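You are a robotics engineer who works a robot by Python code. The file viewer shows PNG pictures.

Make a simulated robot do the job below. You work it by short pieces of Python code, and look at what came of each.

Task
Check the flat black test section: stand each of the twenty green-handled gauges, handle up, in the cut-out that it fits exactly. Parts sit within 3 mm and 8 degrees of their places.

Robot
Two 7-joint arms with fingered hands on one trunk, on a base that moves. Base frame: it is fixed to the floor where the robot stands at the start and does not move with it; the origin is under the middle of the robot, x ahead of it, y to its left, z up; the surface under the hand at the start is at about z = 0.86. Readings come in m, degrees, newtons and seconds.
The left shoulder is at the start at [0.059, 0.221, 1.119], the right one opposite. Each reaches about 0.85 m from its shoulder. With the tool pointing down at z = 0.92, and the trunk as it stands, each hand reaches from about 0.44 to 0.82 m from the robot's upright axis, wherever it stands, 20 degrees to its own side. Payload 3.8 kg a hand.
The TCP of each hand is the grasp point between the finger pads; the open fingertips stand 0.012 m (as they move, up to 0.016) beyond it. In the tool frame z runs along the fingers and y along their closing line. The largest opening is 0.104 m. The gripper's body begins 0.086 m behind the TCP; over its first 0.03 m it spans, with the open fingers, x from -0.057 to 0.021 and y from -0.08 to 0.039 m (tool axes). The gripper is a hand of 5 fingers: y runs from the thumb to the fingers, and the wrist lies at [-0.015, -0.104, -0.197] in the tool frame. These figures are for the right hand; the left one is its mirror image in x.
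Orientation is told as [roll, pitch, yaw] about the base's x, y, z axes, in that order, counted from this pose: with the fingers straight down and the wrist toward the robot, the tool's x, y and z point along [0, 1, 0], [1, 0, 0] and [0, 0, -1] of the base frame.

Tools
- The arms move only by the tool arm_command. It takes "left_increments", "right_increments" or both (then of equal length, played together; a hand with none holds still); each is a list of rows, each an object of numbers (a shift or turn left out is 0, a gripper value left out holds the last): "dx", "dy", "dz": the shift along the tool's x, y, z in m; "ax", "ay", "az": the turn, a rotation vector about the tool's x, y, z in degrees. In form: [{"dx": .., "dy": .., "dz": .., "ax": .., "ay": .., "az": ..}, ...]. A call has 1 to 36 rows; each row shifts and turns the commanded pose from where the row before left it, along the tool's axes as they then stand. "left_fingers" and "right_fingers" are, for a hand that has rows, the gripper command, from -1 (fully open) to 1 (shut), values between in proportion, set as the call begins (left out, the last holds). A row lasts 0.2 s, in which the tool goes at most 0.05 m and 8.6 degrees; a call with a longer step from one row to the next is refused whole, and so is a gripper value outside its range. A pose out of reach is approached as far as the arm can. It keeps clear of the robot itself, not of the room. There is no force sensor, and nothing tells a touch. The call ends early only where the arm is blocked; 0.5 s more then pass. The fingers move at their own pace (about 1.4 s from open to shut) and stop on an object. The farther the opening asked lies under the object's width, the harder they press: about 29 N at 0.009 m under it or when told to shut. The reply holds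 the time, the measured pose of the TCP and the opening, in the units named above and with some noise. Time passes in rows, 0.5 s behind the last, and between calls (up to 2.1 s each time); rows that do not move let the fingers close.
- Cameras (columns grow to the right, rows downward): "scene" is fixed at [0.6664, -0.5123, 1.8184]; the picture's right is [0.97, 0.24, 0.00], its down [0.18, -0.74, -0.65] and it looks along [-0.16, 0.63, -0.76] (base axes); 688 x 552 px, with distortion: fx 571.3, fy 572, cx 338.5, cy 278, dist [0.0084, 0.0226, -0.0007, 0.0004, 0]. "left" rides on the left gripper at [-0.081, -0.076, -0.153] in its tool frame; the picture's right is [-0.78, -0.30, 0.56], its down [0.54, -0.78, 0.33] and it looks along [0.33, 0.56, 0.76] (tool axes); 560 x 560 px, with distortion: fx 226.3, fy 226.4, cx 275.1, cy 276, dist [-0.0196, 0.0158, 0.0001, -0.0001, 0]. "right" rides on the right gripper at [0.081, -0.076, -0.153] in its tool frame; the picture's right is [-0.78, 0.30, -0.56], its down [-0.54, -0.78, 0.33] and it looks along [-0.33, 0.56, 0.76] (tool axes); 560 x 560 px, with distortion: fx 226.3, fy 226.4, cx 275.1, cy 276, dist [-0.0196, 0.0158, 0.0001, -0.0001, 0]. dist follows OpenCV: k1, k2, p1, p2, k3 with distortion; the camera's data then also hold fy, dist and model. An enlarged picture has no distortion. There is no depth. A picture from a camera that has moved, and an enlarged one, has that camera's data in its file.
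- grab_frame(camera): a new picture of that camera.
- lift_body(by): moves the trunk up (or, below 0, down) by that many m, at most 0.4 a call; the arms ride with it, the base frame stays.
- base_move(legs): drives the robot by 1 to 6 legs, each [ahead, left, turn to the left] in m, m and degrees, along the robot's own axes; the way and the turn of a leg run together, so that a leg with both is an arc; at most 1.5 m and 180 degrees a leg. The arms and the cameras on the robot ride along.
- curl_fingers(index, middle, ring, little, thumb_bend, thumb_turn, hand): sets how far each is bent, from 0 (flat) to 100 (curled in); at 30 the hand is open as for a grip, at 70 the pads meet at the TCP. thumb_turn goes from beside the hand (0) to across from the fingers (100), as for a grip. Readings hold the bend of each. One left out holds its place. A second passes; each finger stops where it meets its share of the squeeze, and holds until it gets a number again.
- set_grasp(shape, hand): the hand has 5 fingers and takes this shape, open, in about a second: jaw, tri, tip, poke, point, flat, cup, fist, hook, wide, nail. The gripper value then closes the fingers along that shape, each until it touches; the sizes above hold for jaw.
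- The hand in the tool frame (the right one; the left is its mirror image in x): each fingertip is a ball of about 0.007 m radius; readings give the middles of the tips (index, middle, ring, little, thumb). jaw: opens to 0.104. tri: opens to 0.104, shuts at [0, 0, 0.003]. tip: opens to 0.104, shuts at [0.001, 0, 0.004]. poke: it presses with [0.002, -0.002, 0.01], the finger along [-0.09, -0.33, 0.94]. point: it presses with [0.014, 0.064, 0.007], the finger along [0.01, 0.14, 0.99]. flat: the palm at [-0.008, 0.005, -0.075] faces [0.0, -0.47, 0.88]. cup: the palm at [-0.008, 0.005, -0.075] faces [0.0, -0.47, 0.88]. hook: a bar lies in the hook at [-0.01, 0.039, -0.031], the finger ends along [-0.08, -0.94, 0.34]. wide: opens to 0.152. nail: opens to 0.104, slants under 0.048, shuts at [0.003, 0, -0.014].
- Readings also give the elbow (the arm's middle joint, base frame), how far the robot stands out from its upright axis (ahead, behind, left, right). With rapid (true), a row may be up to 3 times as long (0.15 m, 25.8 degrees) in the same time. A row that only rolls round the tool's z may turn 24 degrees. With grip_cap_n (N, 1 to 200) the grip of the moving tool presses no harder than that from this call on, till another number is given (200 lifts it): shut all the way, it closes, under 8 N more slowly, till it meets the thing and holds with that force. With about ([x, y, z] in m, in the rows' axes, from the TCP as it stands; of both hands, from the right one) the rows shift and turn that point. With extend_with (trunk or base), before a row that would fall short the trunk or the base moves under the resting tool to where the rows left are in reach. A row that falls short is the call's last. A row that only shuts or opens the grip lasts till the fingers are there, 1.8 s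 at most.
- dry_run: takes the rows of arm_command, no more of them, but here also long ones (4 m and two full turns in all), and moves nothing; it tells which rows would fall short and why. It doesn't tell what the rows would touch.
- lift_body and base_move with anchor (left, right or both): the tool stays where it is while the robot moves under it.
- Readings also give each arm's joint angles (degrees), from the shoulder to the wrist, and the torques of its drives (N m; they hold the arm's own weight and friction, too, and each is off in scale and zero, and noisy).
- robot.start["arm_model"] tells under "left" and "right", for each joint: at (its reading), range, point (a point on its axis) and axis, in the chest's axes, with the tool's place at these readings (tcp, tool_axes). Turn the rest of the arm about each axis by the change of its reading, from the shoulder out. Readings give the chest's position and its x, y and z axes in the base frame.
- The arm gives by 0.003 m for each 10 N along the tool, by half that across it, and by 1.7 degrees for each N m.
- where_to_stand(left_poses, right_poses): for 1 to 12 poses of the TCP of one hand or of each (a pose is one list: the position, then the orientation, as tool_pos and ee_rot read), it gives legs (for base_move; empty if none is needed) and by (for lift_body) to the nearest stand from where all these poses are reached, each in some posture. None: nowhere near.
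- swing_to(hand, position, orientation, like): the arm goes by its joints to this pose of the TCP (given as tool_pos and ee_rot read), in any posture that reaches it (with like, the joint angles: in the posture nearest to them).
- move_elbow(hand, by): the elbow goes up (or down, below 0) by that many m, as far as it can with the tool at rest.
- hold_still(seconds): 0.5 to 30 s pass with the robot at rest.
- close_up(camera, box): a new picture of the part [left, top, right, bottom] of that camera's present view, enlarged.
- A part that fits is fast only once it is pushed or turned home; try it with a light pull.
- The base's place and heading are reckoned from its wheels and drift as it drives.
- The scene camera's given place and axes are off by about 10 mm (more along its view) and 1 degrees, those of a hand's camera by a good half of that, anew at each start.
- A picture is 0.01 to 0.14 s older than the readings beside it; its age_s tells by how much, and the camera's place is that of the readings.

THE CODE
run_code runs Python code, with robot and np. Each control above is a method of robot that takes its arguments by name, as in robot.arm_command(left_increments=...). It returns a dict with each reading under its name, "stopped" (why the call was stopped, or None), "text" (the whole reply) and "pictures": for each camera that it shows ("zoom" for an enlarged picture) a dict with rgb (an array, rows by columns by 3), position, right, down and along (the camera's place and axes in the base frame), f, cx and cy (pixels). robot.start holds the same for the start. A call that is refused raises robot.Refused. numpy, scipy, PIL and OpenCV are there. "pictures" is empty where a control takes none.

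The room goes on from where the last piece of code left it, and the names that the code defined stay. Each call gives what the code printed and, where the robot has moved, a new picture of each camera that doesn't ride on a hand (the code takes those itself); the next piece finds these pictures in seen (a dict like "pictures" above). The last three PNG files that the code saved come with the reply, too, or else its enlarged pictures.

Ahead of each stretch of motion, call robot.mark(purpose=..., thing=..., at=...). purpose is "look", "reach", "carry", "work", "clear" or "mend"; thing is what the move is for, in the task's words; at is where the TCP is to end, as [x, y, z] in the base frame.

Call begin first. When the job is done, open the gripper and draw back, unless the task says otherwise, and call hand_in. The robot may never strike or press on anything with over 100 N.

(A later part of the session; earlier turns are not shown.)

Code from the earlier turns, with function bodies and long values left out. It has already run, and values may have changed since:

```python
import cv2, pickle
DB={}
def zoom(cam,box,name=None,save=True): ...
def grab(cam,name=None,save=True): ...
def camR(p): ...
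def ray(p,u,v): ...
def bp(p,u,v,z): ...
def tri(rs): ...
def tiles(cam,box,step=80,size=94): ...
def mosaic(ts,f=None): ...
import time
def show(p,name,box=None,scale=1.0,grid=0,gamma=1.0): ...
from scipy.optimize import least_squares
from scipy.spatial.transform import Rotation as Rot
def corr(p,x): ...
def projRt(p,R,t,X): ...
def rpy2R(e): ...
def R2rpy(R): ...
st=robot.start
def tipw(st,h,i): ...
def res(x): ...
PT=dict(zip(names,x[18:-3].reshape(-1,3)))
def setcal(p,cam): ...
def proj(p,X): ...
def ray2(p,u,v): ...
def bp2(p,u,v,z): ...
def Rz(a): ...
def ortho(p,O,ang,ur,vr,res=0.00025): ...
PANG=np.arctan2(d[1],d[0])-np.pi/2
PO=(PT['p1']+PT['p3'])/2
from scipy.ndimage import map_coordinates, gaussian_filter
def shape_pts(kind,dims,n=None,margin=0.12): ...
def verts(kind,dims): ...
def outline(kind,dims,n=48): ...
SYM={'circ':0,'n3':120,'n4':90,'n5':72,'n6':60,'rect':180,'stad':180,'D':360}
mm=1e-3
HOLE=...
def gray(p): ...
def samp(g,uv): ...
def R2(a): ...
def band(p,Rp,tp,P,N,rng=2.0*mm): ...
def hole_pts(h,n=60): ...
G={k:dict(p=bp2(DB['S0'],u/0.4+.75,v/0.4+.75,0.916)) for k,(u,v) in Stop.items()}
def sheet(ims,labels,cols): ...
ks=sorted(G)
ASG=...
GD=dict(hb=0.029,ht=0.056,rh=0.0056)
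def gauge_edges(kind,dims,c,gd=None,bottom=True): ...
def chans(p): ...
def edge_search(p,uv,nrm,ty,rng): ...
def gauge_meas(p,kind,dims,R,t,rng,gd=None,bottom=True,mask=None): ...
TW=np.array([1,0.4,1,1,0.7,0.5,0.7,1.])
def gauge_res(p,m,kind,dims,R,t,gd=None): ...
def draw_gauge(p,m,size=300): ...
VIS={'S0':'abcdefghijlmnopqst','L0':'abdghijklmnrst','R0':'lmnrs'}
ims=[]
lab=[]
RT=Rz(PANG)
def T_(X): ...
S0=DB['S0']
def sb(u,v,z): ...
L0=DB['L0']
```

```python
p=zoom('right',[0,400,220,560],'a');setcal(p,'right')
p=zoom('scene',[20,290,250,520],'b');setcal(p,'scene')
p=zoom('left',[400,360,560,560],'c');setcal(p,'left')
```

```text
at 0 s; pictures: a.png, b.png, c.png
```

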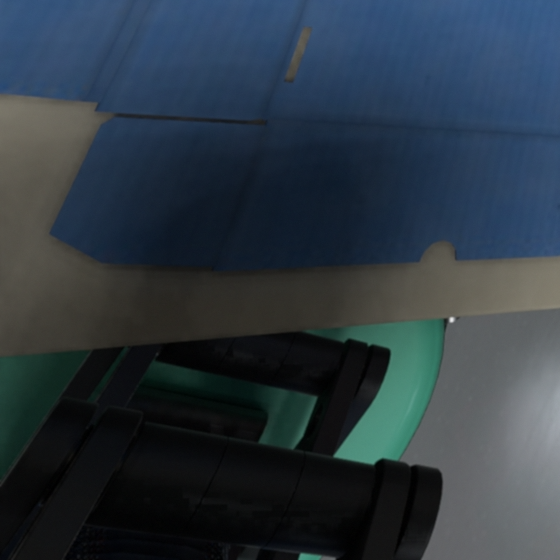

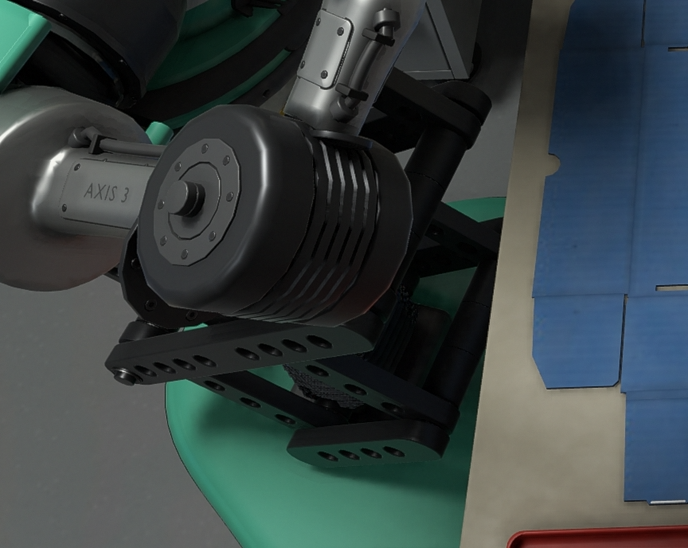

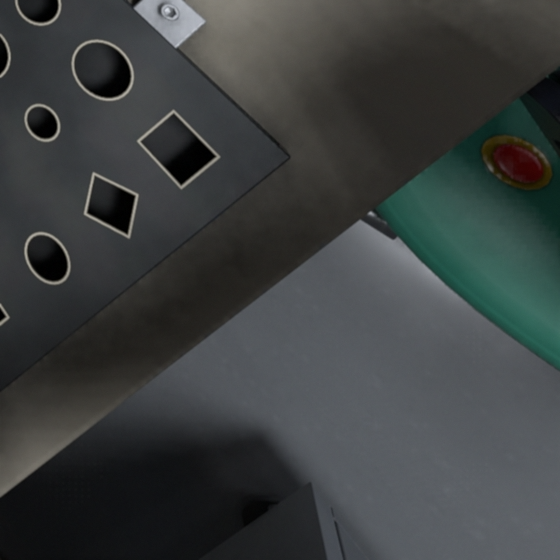

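```python
a,b,c=DB['a'],DB['b'],DB['c']
print('upper bar left end',tri([ray2(b,468,100),ray2(a,65,440)]))
print('upper bar right end',tri([ray2(b,362,338),ray2(a,432,500)]))
print('lower bar right end',tri([ray2(b,435,440),ray2(a,380,367)]))
for y in (-0.13,-0.15,-0.17):
    o,d=ray2(b,124,376);print('rear pin',o+d*(y-o[1])/d[1])
for z in (0.1,0.15,0.2,0.25):
    print(z,[bp2(a,*uv,z)[:2] for uv in [(445,325),(430,400),(402,458)]],[bp2(c,*uv,z)[:2] for uv in [(380,212),(470,310),(558,370)]],[bp2(b,*uv,z)[:2] for uv in [(500,198),(450,200),(165,400),(200,480),(240,545)]])
```

```text
upper bar left end (array([0.1509, 0.1128, 0.7273]), [0.002124027183488413, 0.0021240271834883574])
upper bar right end (array([ 0.1518, -0.1281,  0.7115]), [0.0024188674628399113, 0.0024188674628398566])
lower bar right end (array([ 0.1554, -0.1212,  0.4625]), [0.003086327491433148, 0.0030863274914330724])
rear pin [-0.2005 -0.13    0.4305]
rear pin [-0.1556 -0.15    0.5018]
rear pin [-0.1108 -0.17    0.5731]
0.1 [array([ 0.1314, -0.2989]), array([ 0.0431, -0.3262]), array([-0.0235, -0.3216])] [array([0.0491, 0.269 ]), array([-0.052 ,  0.2526]), array([-0.1112,  0.2173])] [array([-0.038 ,  0.3322]), array([-0.106 ,  0.3114]), array([-0.3388, -0.0528]), array([-0.2401, -0.1334]), array([-0.1517, -0.1911])]
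0.15 [array([ 0.1407, -0.2812]), array([ 0.056 , -0.3074]), array([-0.0079, -0.3029])] [array([0.0577, 0.2705]), array([-0.0393,  0.2548]), array([-0.0961,  0.2209])] [array([-0.0174,  0.3074]), array([-0.0834,  0.2872]), array([-0.3094, -0.0663]), array([-0.2136, -0.1446]), array([-0.1278, -0.2007])]
0.2 [array([ 0.1499, -0.2635]), array([ 0.0689, -0.2886]), array([ 0.0077, -0.2843])] [array([0.0663, 0.272 ]), array([-0.0266,  0.2569]), array([-0.081 ,  0.2245])] [array([0.0033, 0.2826]), array([-0.0607,  0.263 ]), array([-0.2799, -0.0799]), array([-0.1871, -0.1558]), array([-0.1038, -0.2102])]
0.25 [array([ 0.1592, -0.2458]), array([ 0.0818, -0.2697]), array([ 0.0234, -0.2656])] [array([0.0749, 0.2735]), array([-0.0139,  0.2591]), array([-0.0659,  0.2281])] [array([0.0239, 0.2577]), array([-0.0381,  0.2387]), array([-0.2505, -0.0935]), array([-0.1605, -0.167 ]), array([-0.0798, -0.2197])]
at 0 s; pictures: none, as the robot has not moved
```

```python
AM=robot.start['arm_model']
def rodr(a,t):
    K=np.array([[0,-a[2],a[1]],[a[2],0,-a[0]],[-a[1],a[0],0]]);return np.eye(3)+np.sin(t)*K+(1-np.cos(t))*K@K
ARM={}
for h in('left','right'):
    m=AM[h];A=np.array(m['axis']);A/=np.linalg.norm(A,axis=1)[:,None];U,_,Vt=np.linalg.svd(np.array(m['tool_axes']).T)
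    ARM[h]=dict(at=np.radians(m['at']),lim=np.radians(m['range']),P=np.array(m['point']),A=A,tcp=np.array(m['tcp']),R=U@Vt)
def fk(h,q):
    m=ARM[h];R=np.eye(3);t=np.zeros(3);Ps=[];As=[]
    for i in range(7):
        Ps.append(R@m['P'][i]+t);As.append(R@m['A'][i]);Ri=rodr(m['A'][i],q[i]-m['at'][i]);t=t+R@(m['P'][i]-Ri@m['P'][i]);R=R@Ri
    return R@m['tcp']+t,R@m['R'],np.array(Ps),np.array(As)
def chest(st):
    U,_,Vt=np.linalg.svd(np.array(st['chest axes']).T);return U@Vt,np.array(st['chest position'])
Rc,tc=chest(st)
for h in ARM:
    p,R,Ps,As=fk(h,np.radians(st[h+'_joint angles']));print(Rc@p+tc,R2rpy(Rc@R),(Ps-p)@R, np.linalg.norm(Ps[3]-Ps[1]),np.linalg.norm(Ps[5]-Ps[3]))
def rows_to(p0,R0,p1,R1,n=1):
    out=[];rv=Rot.from_matrix(R0.T@R1).as_rotvec()
    for i in range(n):
        Ri=R0@Rot.from_rotvec(rv*i/n).as_matrix();d=Ri.T@(np.array(p1)-p0)/n;a=np.degrees(rv/n)
        out.append(dict(dx=d[0],dy=d[1],dz=d[2],ax=a[0],ay=a[1],az=a[2]))
    return [{k:float(v) for k,v in r.items()} for r in out]
p0=np.array(st['left_tool_pos']);Rl=rpy2R(st['left_ee_rot'])
for x in (0.74,0.78,0.82,0.86,0.9,0.95,1.0):
    r=robot.dry_run(left_increments=rows_to(p0,Rl,[x,0.221,0.905],rpy2R([0,0,0]),1));print(x,r['text'])
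print(r.keys())
```

```text
[0.3429 0.3927 1.1822] [-0.0537  0.0515 -0.0182] [[-0.2412 -0.2839  0.0632]
 [-0.1721 -0.2839  0.063 ]
 [-0.0853 -0.2811  0.0738]
 [ 0.1201 -0.2587  0.0741]
 [ 0.1048 -0.2036 -0.0188]
 [ 0.015  -0.1044 -0.1972]
 [ 0.0149 -0.0714 -0.1533]] 0.2935029296424859 0.32929614346131364
[0.4274 0.0487 1.1733] [ 0.0091  0.0405 -0.0224] [[-0.2014 -0.3685  0.054 ]
 [-0.2704 -0.3684  0.054 ]
 [-0.2915 -0.2889  0.024 ]
 [-0.3142 -0.1013 -0.0596]
 [-0.2201 -0.0841 -0.112 ]
 [-0.015  -0.1045 -0.1973]
 [-0.015  -0.0713 -0.1533]] 0.2935844159089067 0.3293884335587969
0.74 left hand would fall short: row 1 (row 1: joint 1, 2 at its end (1 is at the shoulder); short by 0.025 m and 0.0 degrees; another posture of the arm reaches the last pose; with extend_with the robot looks for a place from which the rows are in reach)
left fingertips at the last pose, as now bent (base frame): [[0.799, 0.215, 0.903], [0.8, 0.232, 0.902], [0.801, 0.249, 0.906], [0.798, 0.264, 0.925], [0.682, 0.221, 0.904]]
0.78 left hand would fall short: row 1 (row 1: joint 1, 2 at its end (1 is at the shoulder); short by 0.064 m and 0.0 degrees; another posture of the arm reaches the last pose; with extend_with the robot looks for a place from which the rows are in reach)
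left fingertips at the last pose, as now bent (base frame): [[0.839, 0.215, 0.903], [0.84, 0.232, 0.902], [0.841, 0.249, 0.906], [0.838, 0.264, 0.925], [0.722, 0.221, 0.904]]
0.82 left hand would fall short: row 1 (row 1: joint 1, 2 at its end (1 is at the shoulder); short by 0.105 m and 0.0 degrees; the last pose is in reach with the trunk moved by -0.1 m; with extend_with the robot looks for a place from which the rows are in reach)
left fingertips at the last pose, as now bent (base frame): [[0.879, 0.216, 0.903], [0.88, 0.233, 0.902], [0.881, 0.25, 0.906], [0.878, 0.264, 0.925], [0.762, 0.221, 0.904]]
0.86 left hand would fall short: row 1 (row 1: joint 1, 2 at its end (1 is at the shoulder); short by 0.146 m and 0.0 degrees; no clear posture reaches the last pose from here; it does with the base 0.1 m ahead and 0.0 to the left and the trunk moved by -0.15; with extend_with the robot looks for a place from which the rows are in reach)
left fingertips at the last pose, as now bent (base frame): [[0.919, 0.216, 0.903], [0.92, 0.233, 0.902], [0.921, 0.25, 0.906], [0.918, 0.265, 0.925], [0.802, 0.221, 0.904]]
0.9 left hand would fall short: row 1 (row 1: joint 1, 2 at its end (1 is at the shoulder); short by 0.187 m and 0.0 degrees; no clear posture reaches the last pose from here; it does with the base 0.2 m ahead and 0.0 to the left; with extend_with the robot looks for a place from which the rows are in reach)
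left fingertips at the last pose, as now bent (base frame): [[0.959, 0.216, 0.903], [0.96, 0.233, 0.902], [0.961, 0.25, 0.906], [0.958, 0.265, 0.925], [0.842, 0.222, 0.904]]
0.95 left hand would fall short: row 1 (row 1: joint 1, 2 at its end (1 is at the shoulder); short by 0.238 m and 0.0 degrees; no clear posture reaches the last pose from here; it does with the base 0.2 m ahead and 0.0 to the left and the trunk moved by -0.15; with extend_with the robot looks for a place from which the rows are in reach)
left fingertips at the last pose, as now bent (base frame): [[1.009, 0.216, 0.903], [1.01, 0.233, 0.902], [1.011, 0.25, 0.906], [1.008, 0.265, 0.925], [0.892, 0.222, 0.904]]
1.0 left hand would fall short: row 1 (row 1: joint 1, 2 at its end (1 is at the shoulder); short by 0.29 m and 0.0 degrees; no clear posture reaches the last pose from here; it does with the base 0.3 m ahead and 0.0 to the left; with extend_with the robot looks for a place from which the rows are in reach)
left fingertips at the last pose, as now bent (base frame): [[1.059, 0.216, 0.903], [1.06, 0.233, 0.902], [1.061, 0.25, 0.906], [1.058, 0.265, 0.925], [0.942, 0.222, 0.904]]
dict_keys(['stopped', 'text', 'left hand would fall short', 'left fingertips at the last pose, as now bent (base frame)', 'pictures'])
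at 0 s; pictures: scene
```

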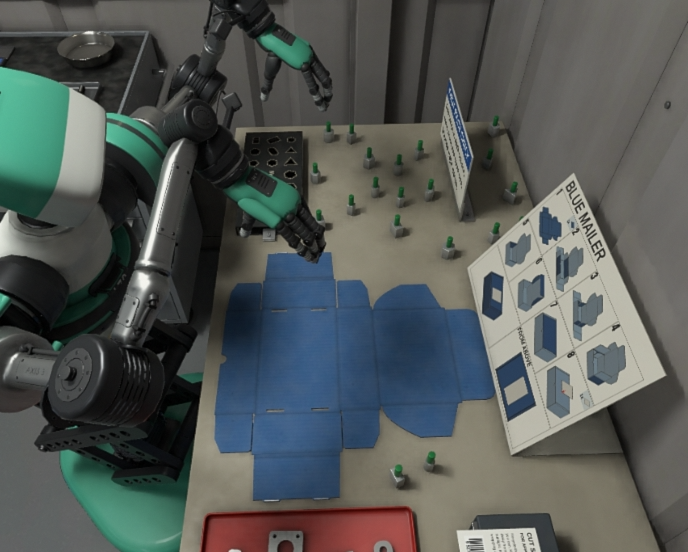

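```python
def rodv(a,t):
    t=np.asarray(t)[...,None,None];a=np.asarray(a)
    K=np.zeros(a.shape[:-1]+(3,3));K[...,0,1]=-a[...,2];K[...,0,2]=a[...,1];K[...,1,0]=a[...,2];K[...,1,2]=-a[...,0];K[...,2,0]=-a[...,1];K[...,2,1]=a[...,0]
    return np.eye(3)+np.sin(t)*K+(1-np.cos(t))*(K@K)
def sub1(w,u,v):
    u=u-(u@w)[...,None]*w;v=v-(v@w)[...,None]*w
    return np.arctan2(np.cross(u,v)@w,(u*v).sum(-1))
def decomp(R,A):
    w1,w2,w3=A;v=R@w3;u=w3;c=w1@w2
    al=(c*(w2@u)-v@w1)/(c*c-1);be=(c*(v@w1)-w2@u)/(c*c-1);x=np.cross(w1,w2)
    g2=(1-al**2-be**2-2*al*be*c)/(x@x);out=[]
    for s in(1,-1):
        z=al[:,None]*w1+be[:,None]*w2+s*np.sqrt(np.maximum(g2,0))[:,None]*x
        t2=sub1(w2,np.broadcast_to(u,z.shape),z);t1=sub1(w1,z,v)
        R3=np.swapaxes(rodv(w1,t1)@rodv(w2,t2),1,2)@R;y=np.cross(w3,w2)
        t3=sub1(w3,np.broadcast_to(y,z.shape),R3@y);out.append(np.c_[t1,t2,t3])
    return out
wrap=lambda a:(a+np.pi)%(2*np.pi)-np.pi
for h,m in ARM.items():
    m['q4']=np.linspace(m['lim'][3,0],m['lim'][3,1],300);m['W']=m['P'][3]+rodv(m['A'][3],m['q4']-m['at'][3])@(m['P'][5]-m['P'][3])-m['P'][1];m['d']=np.linalg.norm(m['W'],axis=1)
    m['wt']=m['R'].T@(m['P'][5]-m['tcp']);m['k0']=m['d'].argmax();print(m['d'].max(),m['d'].min(),np.degrees(m['q4'][m['k0']]))
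def ik_all(h,p,R,n=48):
    """p,R in chest frame. returns q (N,7), elbow (N,3), margin(N)"""
    m=ARM[h];w=p+R@m['wt']-m['P'][1];d=np.linalg.norm(w);k0=m['k0']
    if d>m['d'][k0] or d<m['d'][-1]: return np.zeros((0,7)),np.zeros((0,3)),np.zeros(0)
    q4=np.interp(-d,-m['d'][k0:],m['q4'][k0:]);R4=rodr(m['A'][3],q4-m['at'][3]);w0=m['P'][3]+R4@(m['P'][5]-m['P'][3])-m['P'][1]
    w0/=np.linalg.norm(w0);w/=d;ax=np.cross(w0,w);Ra=rodr(ax/np.linalg.norm(ax),np.arctan2(np.linalg.norm(ax),w0@w))
    Rs=rodv(w,np.arange(n)*2*np.pi/n)@Ra;Rw=np.swapaxes(Rs@R4,1,2)@(R@m['R'].T);E=Rs@(m['P'][3]-m['P'][1])+m['P'][1]
    Q=np.vstack([np.c_[a+m['at'][:3],np.full(n,q4),b+m['at'][4:]] for a in decomp(Rs,m['A'][:3]) for b in decomp(Rw,m['A'][4:])])
    mid=m['lim'].mean(1);Q=wrap(Q-mid)+mid;mg=np.minimum(Q-m['lim'][:,0],m['lim'][:,1]-Q).min(1);ok=mg>0
    return Q[ok],np.tile(E,(4,1))[ok],np.degrees(mg[ok])
p,R,_,_=fk('left',ARM['left']['at']);Q,E,mg=ik_all('left',p,R);print(len(Q),max(np.linalg.norm(fk('left',q)[0]-p) for q in Q))
for q,e,g in zip(Q,E,mg): print(np.degrees(q).round(),e,g.round())
Rc0,tc0=Rc.copy(),tc-np.array([-0.0039,-0.0011,0])
def stance(u0,v0,th,lift=0):
    """chest pose in table frame"""
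    return Rz(np.radians(th))@Rc0,Rz(np.radians(th))@tc0+np.array([u0,v0,lift])
def best(h,C,P,rpy,zmin=1.0):
    R=rpy2R(rpy);Q,E,mg=ik_all(h,C[0].T@(P-C[1]),C[0].T@R,36)
    if not len(Q): return -1
    Ew=E@C[0].T+C[1];s=1 if h=='left' else -1
    ok=(Ew[:,2]>zmin)&((s*E[:,1]>0.2)|(E[:,0]>0.24))&(Q[:,1]<np.radians(100))
    return mg[ok].max() if ok.any() else -1
for lift in(0,0.12,0.25):
    C=stance(0,0,0,lift);print('lift',lift)
    for az in(-20,20,60):
        for d in(0.15,0.2,0.25,0.3,0.4,0.5,0.6,0.65,0.7):
            P=np.array([0.063+d*np.cos(np.radians(az)),0.221+d*np.sin(np.radians(az)),0.907])
            print(az,d,' '.join('%3d'%best('left',C,P,[0,0,az+y]) for y in range(-150,181,15)))
```

```text
0   1
-20 0.2  10   8   5   2  -1  -1  -1  -1  -1  -1  -1  -1  -1  -1  -1  -1  -1  -1   1   5   8  10  11
-20 0.25  21  19  16  11   7   2  -1  -1  -1  -1  -1  -1  -1  -1  -1  -1   1   6  11  15  18  21  22
-20 0.3  29  30  26  22  17  11   5   0  -1  -1  -1  -1  -1  -1  -1   5  11  16  19  19  19  20  20
-20 0.4  23  29  33  39  39  33  26  20  15  11   9   9  11  15  20  24  21  19  19  16  14  15  16
-20 0.5  11  18  27  34  42  47  51  44  38  34  31  31  33  31  26  24  22  19  14  10   7   5   4
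-20 0.6  -1  -1  -1  -1  -1  36  43  48  51  51  50  46  41  34  28  21  14   1  -1  -1  -1  -1  -1
-20 0.65  -1  -1  -1  -1  -1  -1  21  35  40  41  40  37  33  27  20   8  -1  -1  -1  -1  -1  -1  -1
-20 0.7  -1  -1  -1  -1  -1  -1  -1  -1  17  27  27  25  19   9  -1  -1  -1  -1  -1  -1  -1  -1  -1
20 0.15   0  -1  -1  -1  -1  -1  -1  -1  -1  -1  -1  -1  -1  -1  -1  -1  -1  -1  -1  -1  -1   0   1
20 0.2  10   8   5   2  -1  -1  -1  -1  -1  -1  -1  -1  -1  -1  -1  -1  -1  -1   1   5   7   9  11
20 0.25  21  19  15  11   7   1  -1  -1  -1  -1  -1  -1  -1  -1  -1  -1   1   2   3   7   8   8   7
20 0.3  19  26  26  22  17  11   5   0  -1  -1  -1  -1  -1  -1  -1   4   4   5   3   5   7   7   9
20 0.4  18  23  28  35  39  33  26  20  15  11   9   9  11  15  13   7   9   6   8   6   5   7   9
20 0.5  10  17  25  34  42  47  51  44  38  34  31  31  32  23  20  15  11  11   9  10  13   7   4
20 0.6  -1  -1  -1  -1  -1  42  48  56  60  59  53  45  39  31  27  22  18  15  -1  -1  -1  -1  -1
20 0.65  -1  -1  -1  -1  -1  -1  22  44  56  58  54  49  42  37  32  25  -1  -1  -1  -1  -1  -1  -1
20 0.7  -1  -1  -1  -1  -1  -1  -1  -1  18  36  42  43  37  21  -1  -1  -1  -1  -1  -1  -1  -1  -1
60 0.15   0  -1  -1  -1  -1  -1  -1  -1  -1  -1  -1  -1  -1  -1  -1  -1  -1  -1  -1  -1  -1   0   0
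60 0.2  10   8   5   2  -1  -1  -1  -1  -1  -1  -1  -1  -1  -1  -1  -1  -1  -1   1   5   8  10  11
60 0.25  21  18  15  11   7   1  -1  -1  -1  -1  -1  -1  -1  -1  -1  -1   1   6  10  15  18  21  22
60 0.3  27  25  23  22  17  11   5   0  -1  -1  -1  -1  -1  -1  -1   5  10  15  16  21  24  27  31
60 0.4  24  22  25  25  27  31  26  20  15  11   9   9  11  14  17  19  21  23  26  29  28  25  24
60 0.5  10  16  22  24  29  32  34  40  38  33  31  30  28  27  27  27  30  34  31  23  15   9   6
60 0.6  -1  -1  -1  -1  -1  42  40  41  44  44  41  38  37  39  39  41  37  17  -1  -1  -1  -1  -1
60 0.65  -1  -1  -1  -1  -1  -1  22  44  51  51  48  51  48  46  46  25  -1  -1  -1  -1  -1  -1  -1
60 0.7  -1  -1  -1  -1  -1  -1  -1  -1  19  37  43  43  37  22  -1  -1  -1  -1  -1  -1  -1  -1  -1
lift 0.12
-20 0.15   7   5   3   0  -1  -1  -1  -1  -1  -1  -1  -1  -1  -1  -1  -1  -1  -1   0   3   5   7   8
-20 0.2  16  14  12   8   5   0  -1  -1  -1  -1  -1  -1  -1  -1  -1  -1   0   4   8  12  14  16  17
-20 0.25  27  24  21  18  13   8   3  -1  -1  -1  -1  -1  -1  -1  -1   3   8  13  17  21  23  25  28
-20 0.3  31  35  32  28  23  17  12   7   2  -1  -1  -1  -1   2   6  12  17  19  19  21  23  25  27
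-20 0.4  28  32  41  45  45  38  32  26  21  17  15  15  17  21  25  21  21  20  19  18  21  21  22
-20 0.5  15  23  30  40  49  53  56  49  43  39  37  37  38  33  30  26  22  19  17  15  12  10   7
-20 0.6  -1  -1  -1  -1  -1  30  40  45  48  49  47  44  40  34  28  21  11  -1  -1  -1  -1  -1  -1
-20 0.65  -1  -1  -1  -1  -1  -1  -1  30  36  38  37  35  30  24  15  -1  -1  -1  -1  -1  -1  -1  -1
-20 0.7  -1  -1  -1  -1  -1  -1  -1  -1  -1  18  22  19  12  -1  -1  -1  -1  -1  -1  -1  -1  -1  -1
20 0.15   7   5   3   0  -1  -1  -1  -1  -1  -1  -1  -1  -1  -1  -1  -1  -1  -1   0   3   5   7   7
20 0.2  16  14  12   8   4   0  -1  -1  -1  -1  -1  -1  -1  -1  -1  -1   0   4   8  12  14  16  17
20 0.25  26  24  21  17  13   8   3  -1  -1  -1  -1  -1  -1  -1  -1   3   8  13  12  13  17  21  24
20 0.3  31  35  32  27  23  17  12   7   2  -1  -1  -1  -1   2   6  11  10  15  14  14  15  17  20
20 0.4  26  33  42  47  45  38  32  26  21  17  15  15  17  21  19  17  16  15  14  17  16  17  19
20 0.5  16  24  32  42  51  54  56  49  43  39  37  37  39  32  27  22  21  18  15  14  17  12   8
20 0.6  -1  -1  -1  -1  -1  30  49  60  69  66  64  56  46  41  35  29  26  -1  -1  -1  -1  -1  -1
20 0.65  -1  -1  -1  -1  -1  -1  -1  34  48  56  59  59  53  44  35  -1  -1  -1  -1  -1  -1  -1  -1
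20 0.7  -1  -1  -1  -1  -1  -1  -1  -1  -1  21  31  31  22  -1  -1  -1  -1  -1  -1  -1  -1  -1  -1
60 0.15   7   5   3   0  -1  -1  -1  -1  -1  -1  -1  -1  -1  -1  -1  -1  -1  -1   0   3   5   7   7
60 0.2  16  14  12   8   4   0  -1  -1  -1  -1  -1  -1  -1  -1  -1  -1  -1   3   6  10  14  16  17
60 0.25  26  24  21  17  13   8   3  -1  -1  -1  -1  -1  -1  -1  -1   3   5   7  13  14  19  21  25
60 0.3  25  26  27  27  22  17  12   7   2  -1  -1  -1  -1   2   6   7  11  13  15  20  22  26  27
60 0.4  22  24  25  29  31  31  32  26  21  17  15  15  17  17  17  19  20  22  25  29  30  25  24
60 0.5  16  24  38  47  34  38  40  44  43  39  37  36  29  26  31  30  31  34  34  26  17  12   9
60 0.6  -1  -1  -1  -1  -1  30  49  52  55  54  50  48  51  43  40  43  33  -1  -1  -1  -1  -1  -1
60 0.65  -1  -1  -1  -1  -1  -1  -1  34  48  56  60  60  56  49  36  -1  -1  -1  -1  -1  -1  -1  -1
60 0.7  -1  -1  -1  -1  -1  -1  -1  -1  -1  21  31  32  23  -1  -1  -1  -1  -1  -1  -1  -1  -1  -1
lift 0.25
-20 0.15  24  23  21  19  16  13  11   8   6   4   3   3   4   6   8  10  13  11  14  17  21  24  25
-20 0.2  33  31  29  26  22  19  15  12   9   7   6   6   7   9  12  15  17  16  19  22  25  28  32
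-20 0.25  38  40  37  34  30  26  21  17  14  12  10  10  12  14  17  21  16  16  18  21  23  26  28
-20 0.3  37  40  47  43  38  34  29  24  20  18  16  16  18  20  24  22  17  21  20  21  22  24  27
-20 0.4  33  37  42  48  58  54  47  42  37  34  32  32  33  31  25  24  22  22  22  22  21  23  24
-20 0.5  -1  -1  -1  31  41  48  53  56  58  55  52  52  45  38  32  29  23  19  14  -1  -1  -1  -1
-20 0.6  -1  -1  -1  -1  -1  -1  -1  33  38  40  39  36  32  26  18  -1  -1  -1  -1  -1  -1  -1  -1
-20 0.65  -1  -1  -1  -1  -1  -1  -1  -1  -1  24  25  23  17  -1  -1  -1  -1  -1  -1  -1  -1  -1  -1
-20 0.7  -1  -1  -1  -1  -1  -1  -1  -1  -1  -1  -1  -1  -1  -1  -1  -1  -1  -1  -1  -1  -1  -1  -1
20 0.15  24  23  21  19  16  13  11   8   6   4   3   3   4   6   8  10  13  16  19  21  23  24  25
20 0.2  32  31  28  26  22  19  15  12   9   7   6   6   7   9  12  15  18  19  22  27  31  32  33
20 0.25  42  40  37  34  30  25  21  17  14  12  10  10  12  14  17  17  21  23  24  25  27  30  34
20 0.3  45  51  47  43  38  33  29  24  20  18  16  16  18  20  21  23  22  21  24  27  29  31  34
20 0.4  35  43  48  59  60  54  47  41  37  33  32  32  33  36  29  27  25  23  26  24  24  27  29
20 0.5  -1  -1  -1  31  47  58  66  65  59  54  52  52  50  41  37  32  29  28  25  -1  -1  -1  -1
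20 0.6  -1  -1  -1  -1  -1  -1  -1  36  49  56  59  60  56  50  38  -1  -1  -1  -1  -1  -1  -1  -1
20 0.65  -1  -1  -1  -1  -1  -1  -1  -1  -1  27  34  35  28  -1  -1  -1  -1  -1  -1  -1  -1  -1  -1
20 0.7  -1  -1  -1  -1  -1  -1  -1  -1  -1  -1  -1  -1  -1  -1  -1  -1  -1  -1  -1  -1  -1  -1  -1
60 0.15  21  22  21  19  16  13  11   8   6  -1   3   3   4   6   8  10  13  16  18  21  23  24  25
60 0.2  22  25  25  25  22  18  15  12   9   7   6   6   7   9  12  15  18  22  25  28  31  32  33
60 0.25  23  26  29  31  29  25  21  17  14  12  10  10  12  14  17  21  25  29  31  37  40  42  43
60 0.3  47  27  30  32  36  32  29  24  20  18  16  16  17  20  24  28  28  27  34  34  35  44  49
60 0.4  43  49  54  49  47  44  41  38  36  33  32  31  33  29  35  35  32  29  29  30  29  29  34
60 0.5  -1  -1  -1  31  47  52  51  53  50  49  50  50  48  46  39  37  35  38  33  -1  -1  -1  -1
60 0.6  -1  -1  -1  -1  -1  -1  -1  37  49  56  60  60  57  50  38  -1  -1  -1  -1  -1  -1  -1  -1
60 0.65  -1  -1  -1  -1  -1  -1  -1  -1  -1  27  35  35  28  -1  -1  -1  -1  -1  -1  -1  -1  -1  -1
60 0.7  -1  -1  -1  -1  -1  -1  -1  -1  -1  -1  -1  -1  -1  -1  -1  -1  -1  -1  -1  -1  -1  -1  -1
at 0 s; pictures: none, as the robot has not moved
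```

```python
import re
def probe(P,rpy):
    r=robot.dry_run(left_increments=rows_to(p0,Rl,P,rpy2R(rpy),1));t=r['text']
    if 'would fall short' not in t or 'another posture' in t: return 0.0
    m=re.search(r'in reach with the trunk moved by (-?[\d.]+)',t)
    return float(m.group(1)) if m else None
t0=time.time()
for z in (0.905,0.65,1.2):
    print(z,[(round(x,3),probe([x,0.221,z],[0,0,0])) for x in np.arange(0.70 if z!=0.905 else 0.78,0.87,0.01)],time.time()-t0)
```

```text
0.905 [(np.float64(0.78), 0.0), (np.float64(0.79), -0.05), (np.float64(0.8), -0.05), (np.float64(0.81), -0.1), (np.float64(0.82), -0.1), (np.float64(0.83), -0.15), (np.float64(0.84), None), (np.float64(0.85), None), (np.float64(0.86), None)] 2.555636405944824
0.65 [(np.float64(0.7), 0.0), (np.float64(0.71), 0.0), (np.float64(0.72), 0.0), (np.float64(0.73), -0.1), (np.float64(0.74), -0.1), (np.float64(0.75), -0.1), (np.float64(0.76), -0.1), (np.float64(0.77), -0.15), (np.float64(0.78), -0.15), (np.float64(0.79), -0.15), (np.float64(0.8), -0.15), (np.float64(0.81), -0.2), (np.float64(0.82), -0.2), (np.float64(0.83), -0.2), (np.float64(0.84), -0.15), (np.float64(0.85), -0.2), (np.float64(0.86), -0.2), (np.float64(0.87), -0.2)] 7.661914110183716
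1.2 [(np.float64(0.7), 0.0), (np.float64(0.71), 0.0), (np.float64(0.72), 0.0), (np.float64(0.73), 0.1), (np.float64(0.74), None), (np.float64(0.75), None), (np.float64(0.76), None), (np.float64(0.77), None), (np.float64(0.78), None), (np.float64(0.79), None), (np.float64(0.8), None), (np.float64(0.81), None), (np.float64(0.82), None), (np.float64(0.83), None), (np.float64(0.84), None), (np.float64(0.85), None), (np.float64(0.86), None), (np.float64(0.87), None)] 13.648919820785522
at 0 s; pictures: scene
```

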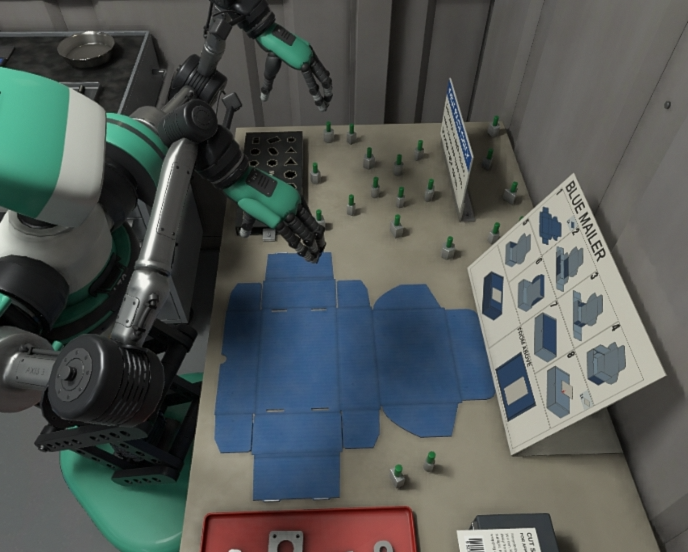

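```python
def stance(u0,v0,th,lift=0):
    if lift>=0: pit=9.9*(1-lift/0.256);x=0.0236-0.23*lift
    else: pit=9.9-90*lift;x=0.0236-0.45*lift
    Rr=Rz(np.radians(th));return Rr@Rot.from_euler('y',pit,degrees=True).as_matrix(),Rr@np.array([x,0,1.126+lift])+np.array([u0,v0,0])
GT={k:T_(G[k]['p'])[:2] for k in ks};HT={n:T_(PO)[:2]+h['c'] for n,h in HOLE.items()}
def delta(k):
    s=SYM[G[k]['kind']]
    if s==0: return list(range(-60,61,15))
    d=np.degrees(HOLE[G[k]['hole']]['ang']+PANG-G[k]['yaw']);d=(d+s/2)%s-s/2
    return [x for x in(d-s,d,d+s) if abs(x)<130]
def bestq(h,C,P,rpy,zmin=1.03):
    R=rpy2R(rpy);w=P+R@ARM[h]['wt'];S=C[0]@ARM[h]['P'][1]+C[1];d=np.linalg.norm(w-S)
    if d>0.616: return -1
    Q,E,mg=ik_all(h,C[0].T@(P-C[1]),C[0].T@R,24)
    if not len(Q): return -1
    Ew=E@C[0].T+C[1];ok=(Ew[:,2]>zmin)&(Ew[:,2]<S[2]+0.12)&((E[:,1]>0.2)|(E[:,0]>0.24))&(Q[:,1]<np.radians(78))
    return mg[ok].max() if ok.any() else -1
YS=np.arange(-120,91,15)
def evalst(C,keys):
    out={}
    for k in keys:
        a=np.array([bestq('left',C,np.r_[GT[k],0.907],[0,0,y]) for y in YS])
        if a.max()<0: out[k]=(-1,0,0);continue
        b=np.array([bestq('left',C,np.r_[HT[G[k]['hole']],0.925],[0,0,y]) for y in YS])
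        bs=(-1,0,0)
        for d in delta(k):
            m=np.minimum(a,np.interp(YS+d,YS,b,left=-1,right=-1));i=m.argmax()
            if m[i]>bs[0]: bs=(m[i],YS[i],YS[i]+d)
        out[k]=bs
    return out
keys='stkjflghmcabdien'
print({k:np.round(delta(k)) for k in ks if G[k]['kind']!='circ'})
t0=time.time();print(' '*28+'   '.join(keys))
for u0,v0,th in [(0,0,-16.4),(0,-0.06,-16.4),(0,-0.12,-16.4),(0.02,-0.06,-25),(0.02,-0.06,-35),(0.03,-0.1,-25),(0.03,-0.06,-10),(0.03,0,-25),(0.03,0,-35),(0.03,-.12,0)]:
    for lift in(0,0.1,0.2):
        o=evalst(stance(u0,v0,th,lift),keys);print('%5.2f %5.2f %6.1f %5.2f '%(u0,v0,th,lift),' '.join('%3d'%o[k][0] for k in keys))
print(time.time()-t0)
```

```text
{'b': array([-95.,  -5.,  85.]), 'c': array([-63.,   9.,  81.]), 'e': array([-5.]), 'f': array([-83., -23.,  37.]), 'h': array([-44.,  16.,  76.]), 'i': array([-128.,   52.]), 'j': array([-59.,  31., 121.]), 'k': array([-102.,  -12.,   78.]), 'l': array([-81.,  99.]), 'm': array([-39.,  21.,  81.]), 'n': array([-97., -25.,  47.]), 'o': array([-63.,  57.]), 'p': array([-61.,  59.]), 'q': array([-113.]), 'r': array([46.]), 's': array([-23.])}
                            s   t   k   j   f   l   g   h   m   c   a   b   d   i   e   n
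 0.00  0.00  -16.4  0.00    6  -1   6  11  13  25  10  31  17  16  12  10  14  16  -1  -1
 0.00  0.00  -16.4  0.10   -1  -1  17  28  30  32  28  36  29  27  24  21  34  29  -1  -1
 0.00  0.00  -16.4  0.20   -1  -1  27  30  34  36  28  43  -1  36  32  25  32  -1  -1  -1
 0.00 -0.06  -16.4  0.00   13  13  10  12  19  35  11  39  21  17  13   9  22  24  -1  -1
 0.00 -0.06  -16.4  0.10   19  -1  23  31  35  38  29  39  32  30  24  28  36  30  -1  -1
 0.00 -0.06  -16.4  0.20   -1  -1  24  32  36  41  30  48  -1  37  30  26  30  -1  -1  -1
 0.00 -0.12  -16.4  0.00   22  15  10  18  30  42  14  47  28  23  12   9  32  32  -1  -1
 0.00 -0.12  -16.4  0.10   26  30  28  34  39  44  31  44  35  33  23  29  41  31  -1  -1
 0.00 -0.12  -16.4  0.20   14  -1  27  34  39  44  33  51  -1  39  28  -1  -1  -1  -1  -1
 0.02 -0.06  -25.0  0.00   17  13  13  17  19  32  19  37  17  11  10  10  25  25  -1  18
 0.02 -0.06  -25.0  0.10   25  31  20  33  29  40  36  44  34  31  23  27  34  30  -1  -1
 0.02 -0.06  -25.0  0.20   20  -1  23  32  32  36  32  43  34  31  26  26  39  30  -1  -1
 0.02 -0.06  -35.0  0.00   18  10  10  13  20  29  15  39  20  15   9  14  25  28   0  17
 0.02 -0.06  -35.0  0.10   26  35  20  29  27  39  30  44  29  30  20  28  31  32   0  25
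 0.02 -0.06  -35.0  0.20   24  32  26  38  33  36  38  39  36  31  25  32  42  33  -1  -1
 0.03 -0.10  -25.0  0.00   21  15  10  18  24  38  19  42  20  16   7   9  32  31   0  23
 0.03 -0.10  -25.0  0.10   28  32  25  32  33  42  35  45  33  32  20  27  35  33  -1  -1
 0.03 -0.10  -25.0  0.20   25  29  26  37  33  39  33  45  33  32  26  31  38  34  -1  -1
 0.03 -0.06  -10.0  0.00   13  15   9  11  20  32  10  36  19  18  13  10  19  24  -1  -1
 0.03 -0.06  -10.0  0.10   11  -1  18  30  33  36  28  39  31  29  23  26  37  27  -1  -1
 0.03 -0.06  -10.0  0.20   -1  -1  26  32  37  41  31  48  -1  37  28  26  36  -1  -1  -1
 0.03  0.00  -25.0  0.00   12  12   4  19  13  23  19  27  10   8   8  11  18  17  -1  17
 0.03  0.00  -25.0  0.10   25  20  10  32  30  32  24  36  29  29  18  16  30  29   0  -1
 0.03  0.00  -25.0  0.20   -1  -1  17  32  32  32  26  36  30  29  21  20  37  29   5  -1
 0.03  0.00  -35.0  0.00   15  10   5  13  11  26  17  29  14  10   8  13  19  17   0  13
 0.03  0.00  -35.0  0.10   21  23   9  29  31  29  24  34  31  32  16  16  27  27   0  29
 0.03  0.00  -35.0  0.20   17  -1  19  35  33  36  32  37  31  31  23  26  35  34   3  -1
 0.03 -0.12    0.0  0.00   15  10  15  20  25  35  18  39  28  27  13  15  30  22  -1  -1
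 0.03 -0.12    0.0  0.10    8  -1  24  32  38  40  29  49  36  39  26  25  30  -1  -1  -1
 0.03 -0.12    0.0  0.20   -1  -1  36  40  47  45  38  36  -1  29  25  -1  -1  -1  -1  -1
27.278671979904175
at 0 s; pictures: none, as the robot has not moved
```

```python
LOG=[]
def upd(r):
    global ST
    ST=r; LOG.append({k:v for k,v in r.items() if k!='pictures'}); return r
def brief(r,h='left'):
    print('t',r['t'],'stopped',r['stopped'],r[h+'_tool_pos'],r[h+'_ee_rot'],'w',r[h+'_width'],'q',r[h+'_joint angles'],'elb',r[h+'_elbow'],'ch',r['chest position'])
Pp=np.array([0.31,-0.42,1.17]);Q,E,mg=ik_all('right',Rc.T@(Pp-tc),Rc.T@rpy2R([0,-10,0]),48)
for q,e,g in zip(Q,E,mg): print(np.degrees(q).round(),Rc@e+tc,g.round())
```

```text
[ 131.  -22.   64.  127.  -90. -114. -101.] [ 0.291  -0.1353  1.2771] 1.0
[-58.  66. 123. 127. 104. -92.  16.] [-0.0346 -0.4991  1.0984] 8.0
[-41.  69. 110. 127. 100. -98.  18.] [-0.0068 -0.5049  1.0791] 17.0
[ -21.   71.   93.  127.   96. -104.   18.] [ 0.0228 -0.5072  1.0619] 11.0
[   0.   70.   76.  127.   92. -111.   19.] [ 0.0538 -0.5061  1.0474] 4.0
[131. -22.  64. 127.  90. 114.  79.] [ 0.291  -0.1353  1.2771] 1.0
[ -58.   66.  123.  127.  -76.   92. -164.] [-0.0346 -0.4991  1.0984] 8.0
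[ -41.   69.  110.  127.  -80.   98. -162.] [-0.0068 -0.5049  1.0791] 10.0
[ -21.   71.   93.  127.  -84.  104. -162.] [ 0.0228 -0.5072  1.0619] 10.0
[   0.   70.   76.  127.  -88.  111. -161.] [ 0.0538 -0.5061  1.0474] 4.0
[ 74. 145. -35. 127. 133. -58.  -2.] [-0.1377 -0.4027  1.241 ] 2.0
[ 79. 139. -35. 127. 127. -63.   3.] [-0.1296 -0.4249  1.2161] 8.0
[ 85. 134. -37. 127. 121. -68.   6.] [-0.1176 -0.445   1.1911] 13.0
[ 91. 128. -39. 127. 116. -74.  10.] [-0.1018 -0.4628  1.1664] 17.0
[ 99. 123. -43. 127. 112. -80.  12.] [-0.0824 -0.4779  1.1425] 17.0
[109. 118. -49. 127. 108. -86.  15.] [-0.0599 -0.4901  1.1197] 17.0
[122. 114. -57. 127. 104. -92.  16.] [-0.0346 -0.4991  1.0984] 17.0
[139. 111. -70. 127. 100. -98.  18.] [-0.0068 -0.5049  1.0791] 17.0
[ 159.  109.  -87.  127.   96. -104.   18.] [ 0.0228 -0.5072  1.0619] 11.0
[  91.  128.  -39.  127.  -64.   74. -170.] [-0.1018 -0.4628  1.1664] 2.0
[  99.  123.  -43.  127.  -68.   80. -168.] [-0.0824 -0.4779  1.1425] 4.0
[ 109.  118.  -49.  127.  -72.   86. -165.] [-0.0599 -0.4901  1.1197] 7.0
[ 122.  114.  -57.  127.  -76.   92. -164.] [-0.0346 -0.4991  1.0984] 8.0
[ 139.  111.  -70.  127.  -80.   98. -162.] [-0.0068 -0.5049  1.0791] 10.0
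[ 159.  109.  -87.  127.  -84.  104. -162.] [ 0.0228 -0.5072  1.0619] 10.0
at 0 s; pictures: none, as the robot has not moved
```

```python
qr=np.radians(st['right_joint angles'])
for Pp,e in [((0.33,-0.42,1.17),[0,-25,-30]),((0.40,-0.40,1.2),[0,-30,-30]),((0.30,-0.46,1.15),[0,-25,-45])]:
    Pp=np.array(Pp);Q,E,mg=ik_all('right',Rc.T@(Pp-tc),Rc.T@rpy2R(e),48)
    i=np.argsort(np.linalg.norm(Q-qr,axis=1))[:4]
    for j in i: print(np.degrees(Q[j]).round(),Rc@E[j]+tc,mg[j].round())
    for s in np.linspace(0,1,6):
        p,R,Ps,_=fk('right',qr+(Q[i[0]]-qr)*s);print('   ',Rc@p+tc,Rc@Ps[3]+tc,Rc@Ps[5]+tc)
```

```text
Traceback (most recent call last):
  File "code22", line 8, in <module>
    p,R,Ps,_=fk('right',qr+(Q[i[0]]-qr)*s);print('   ',Rc@p+tc,Rc@Ps[3]+tc,Rc@Ps[5]+tc)
                              ~^^^
IndexError: index 0 is out of bounds for axis 0 with size 0
at 0 s; pictures: none, as the robot has not moved
```

```python
for qq in ([90,55,-60,90,-100,80,-110],[100,60,-60,95,-100,80,-110],[110,65,-60,95,-100,85,-110],[90,65,-45,100,-100,85,-110],[60,65,-20,100,-100,85,-110]):
    q1=np.radians(qq);print(qq)
    for s in (0.33,0.66,1):
        p,R,Ps,_=fk('right',qr+(q1-qr)*s);print('   tcp',Rc@p+tc,R2rpy(Rc@R).round(),'elb',Rc@Ps[3]+tc,'wr',Rc@Ps[5]+tc)
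```

```text
[90, 55, -60, 90, -100, 80, -110]
   tcp [ 0.5044 -0.0137  1.1426] [13.  9. -6.] elb [ 0.3233 -0.3327  1.1819] wr [ 0.4245 -0.0651  1.3451]
   tcp [ 0.569  -0.1036  1.094 ] [ 23.  15. -13.] elb [ 0.2962 -0.3937  1.1353] wr [ 0.4938 -0.1805  1.2902]
   tcp [ 0.6088 -0.2244  1.032 ] [ 30.  19. -24.] elb [ 0.247  -0.4462  1.1016] wr [ 0.5212 -0.3075  1.2203]
[100, 60, -60, 95, -100, 80, -110]
   tcp [ 0.5007 -0.0223  1.1678] [13.  5. -6.] elb [ 0.3161 -0.3405  1.1963] wr [ 0.4069 -0.0724  1.3647]
   tcp [ 0.561  -0.1196  1.152 ] [ 24.   7. -14.] elb [ 0.2826 -0.407   1.1612] wr [ 0.4595 -0.1924  1.3376]
   tcp [ 0.598  -0.2445  1.1293] [ 33.   7. -24.] elb [ 0.227  -0.4618  1.1345] wr [ 0.4741 -0.3199  1.2997]
[110, 65, -60, 95, -100, 85, -110]
   tcp [ 0.5006 -0.0407  1.1924] [13.  2. -8.] elb [ 0.3079 -0.3482  1.2099] wr [ 0.3962 -0.0839  1.3855]
   tcp [ 0.553  -0.1574  1.2035] [ 24.   3. -18.] elb [ 0.2656 -0.4198  1.184 ] wr [ 0.4327 -0.2169  1.3825]
   tcp [ 0.5736 -0.2997  1.2083] [ 34.   2. -30.] elb [ 0.2006 -0.4756  1.1597] wr [ 0.4265 -0.3557  1.3673]
[90, 65, -45, 100, -100, 85, -110]
   tcp [ 0.4947 -0.0333  1.1727] [16.  6. -6.] elb [ 0.3156 -0.3492  1.1828] wr [ 0.404  -0.092   1.3686]
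   tcp [ 0.5457 -0.1442  1.1594] [ 27.   9. -14.] elb [ 0.2728 -0.4217  1.1394] wr [ 0.4444 -0.226   1.3413]
   tcp [ 0.5661 -0.2784  1.1429] [ 34.   8. -26.] elb [ 0.2026 -0.4775  1.1156] wr [ 0.4381 -0.3542  1.3101]
[60, 65, -20, 100, -100, 85, -110]
   tcp [ 0.4967 -0.0333  1.1527] [22. 12. -4.] elb [ 0.3213 -0.3513  1.1412] wr [ 0.4262 -0.1171  1.3478]
   tcp [ 0.5498 -0.1625  1.1078] [ 36.  19. -14.] elb [ 0.2646 -0.4258  1.0728] wr [ 0.4689 -0.2757  1.283 ]
   tcp [ 0.5583 -0.315   1.0664] [ 40.  19. -29.] elb [ 0.1783 -0.4821  1.0558] wr [ 0.4451 -0.4094  1.2347]
at 0 s; pictures: none, as the robot has not moved
```

```python
Pp=np.array([0.44,-0.47,1.17]);e=[15,-5,-35]
Q,E,mg=ik_all('right',Rc.T@(Pp-tc),Rc.T@rpy2R(e),72)
Ew=E@Rc.T+tc;c=np.linalg.norm(Q-qr,axis=1)+10*np.abs(Ew[:,2]-1.14);j=c.argmin();q1=Q[j];print(np.degrees(q1).round(),Ew[j],mg[j])
zs=[(Rc@fk('right',qr+(q1-qr)*s)[0]+tc) for s in np.linspace(0,1,6)];print(np.array(zs))
if min(z[2] for z in zs)>1.1 and mg[j]>5:
    robot.mark(purpose='clear',thing='right hand away from the test section',at=list(map(float,Pp)))
    r=upd(robot.swing_to(hand='right',position=list(map(float,Pp)),orientation=e,like=[float(x) for x in np.degrees(q1)]));print(r['text'])
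    grab('right','a')
```

```text
[ 139.   94.  -86.  109. -102.   93. -130.] [ 0.0657 -0.515   1.1275] 21.931429321112017
[[ 0.4274  0.0487  1.1733]
 [ 0.48   -0.0534  1.1964]
 [ 0.5054 -0.1649  1.2124]
 [ 0.5043 -0.2772  1.2156]
 [ 0.4804 -0.3816  1.2021]
 [ 0.44   -0.47    1.17  ]]
t: 3.3
left_tool_pos: [0.3427, 0.3934, 1.1808]
left_ee_rot: [-0.1, 0.1, -0.2]
left_width: 0.104
left_shape: jaw
left_bend: [30.0, 30.0, 30.0, 30.0, 30.0, 97.0]
left_fingertips: [[-0.0057, 0.0581, 0.003], [0.011, 0.0588, 0.0042], [0.0274, 0.0603, -0.0007], [0.0424, 0.0568, -0.0189], [0.0002, -0.0597, 0.0017]]
left_joint angles: [25.0, 82.9, 43.3, 118.8, 94.5, -111.8, 25.7]
left_joint torques: [5.98, 10.6, 5.06, -0.82, -0.32, 0.58, 0.15]
left_elbow: [0.0853, 0.5129, 1.107]
right_tool_pos: [0.4406, -0.4705, 1.1696]
right_ee_rot: [15.0, -5.3, -35.1]
right_width: 0.1037
right_shape: jaw
right_bend: [30.0, 30.0, 30.0, 30.0, 30.0, 97.0]
right_fingertips: [[0.0057, 0.0584, 0.0034], [-0.0108, 0.0591, 0.0041], [-0.0282, 0.0592, 0.0002], [-0.0435, 0.0573, -0.0188], [0.0005, -0.0581, 0.0017]]
right_joint angles: [67.2, 102.2, -21.7, 109.5, -93.2, 82.9, -128.7]
right_joint torques: [4.87, 5.73, 6.62, -1.82, -0.44, -0.85, -0.02]
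right_elbow: [0.0351, -0.5069, 1.1679]
trunk travel left (down, up): [-0.2, 0.256]
robot x, y, heading: [-0.0039, -0.0011, 0.1]
stands out: [0.504, 0.32, 0.58, 0.574]
chest position: [0.0204, -0.0001, 1.1248]
chest axes: [[0.9848, 0.0, -0.1738], [0.0, 1.0, 0.0], [0.1738, 0.0, 0.9848]]
at 3 s; pictures: scene, a.png
```

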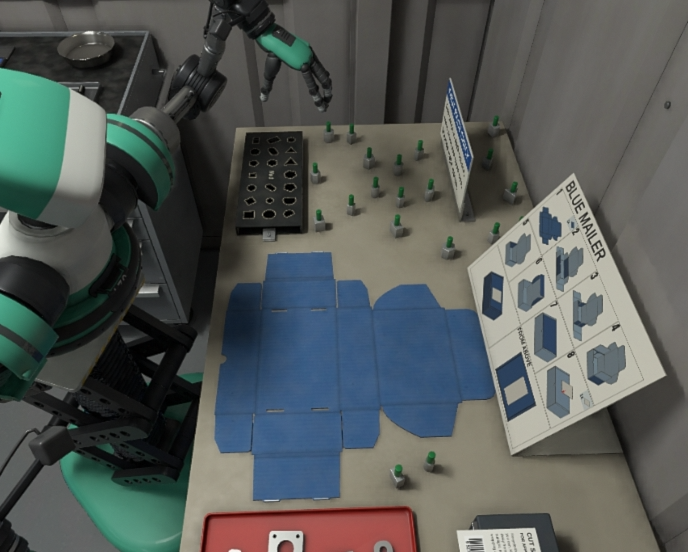

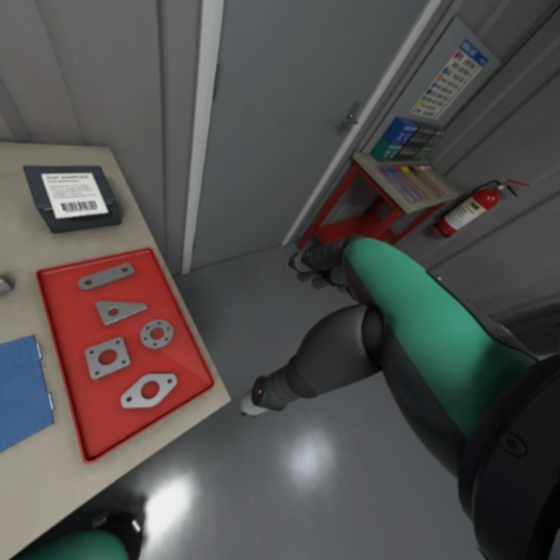

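```python
DB['S1']=setcal(mosaic(tiles('scene',[225,118,340,250])),'scene');show(DB['S1'],'a')
p=zoom('scene',[0,200,260,460],'b');setcal(p,'scene')
im=p['rgb'].copy()
for z,col in((0.86,(255,0,0)),):
    for rad in(0.13,0.16,0.19):
        a=np.linspace(0,2*np.pi,200);uv=proj(p,np.c_[rad*np.cos(a)-0.004,rad*np.sin(a),np.full(200,z)])
        for u in uv: cv2.circle(im,(int(u[0]),int(u[1])),1,col,-1)
show(im,'b',scale=1.5,gamma=0.7)
p=zoom('right',[0,440,200,560],'c');setcal(p,'right')
```

```text
at 3 s; pictures: a.png, b.png, c.png
```

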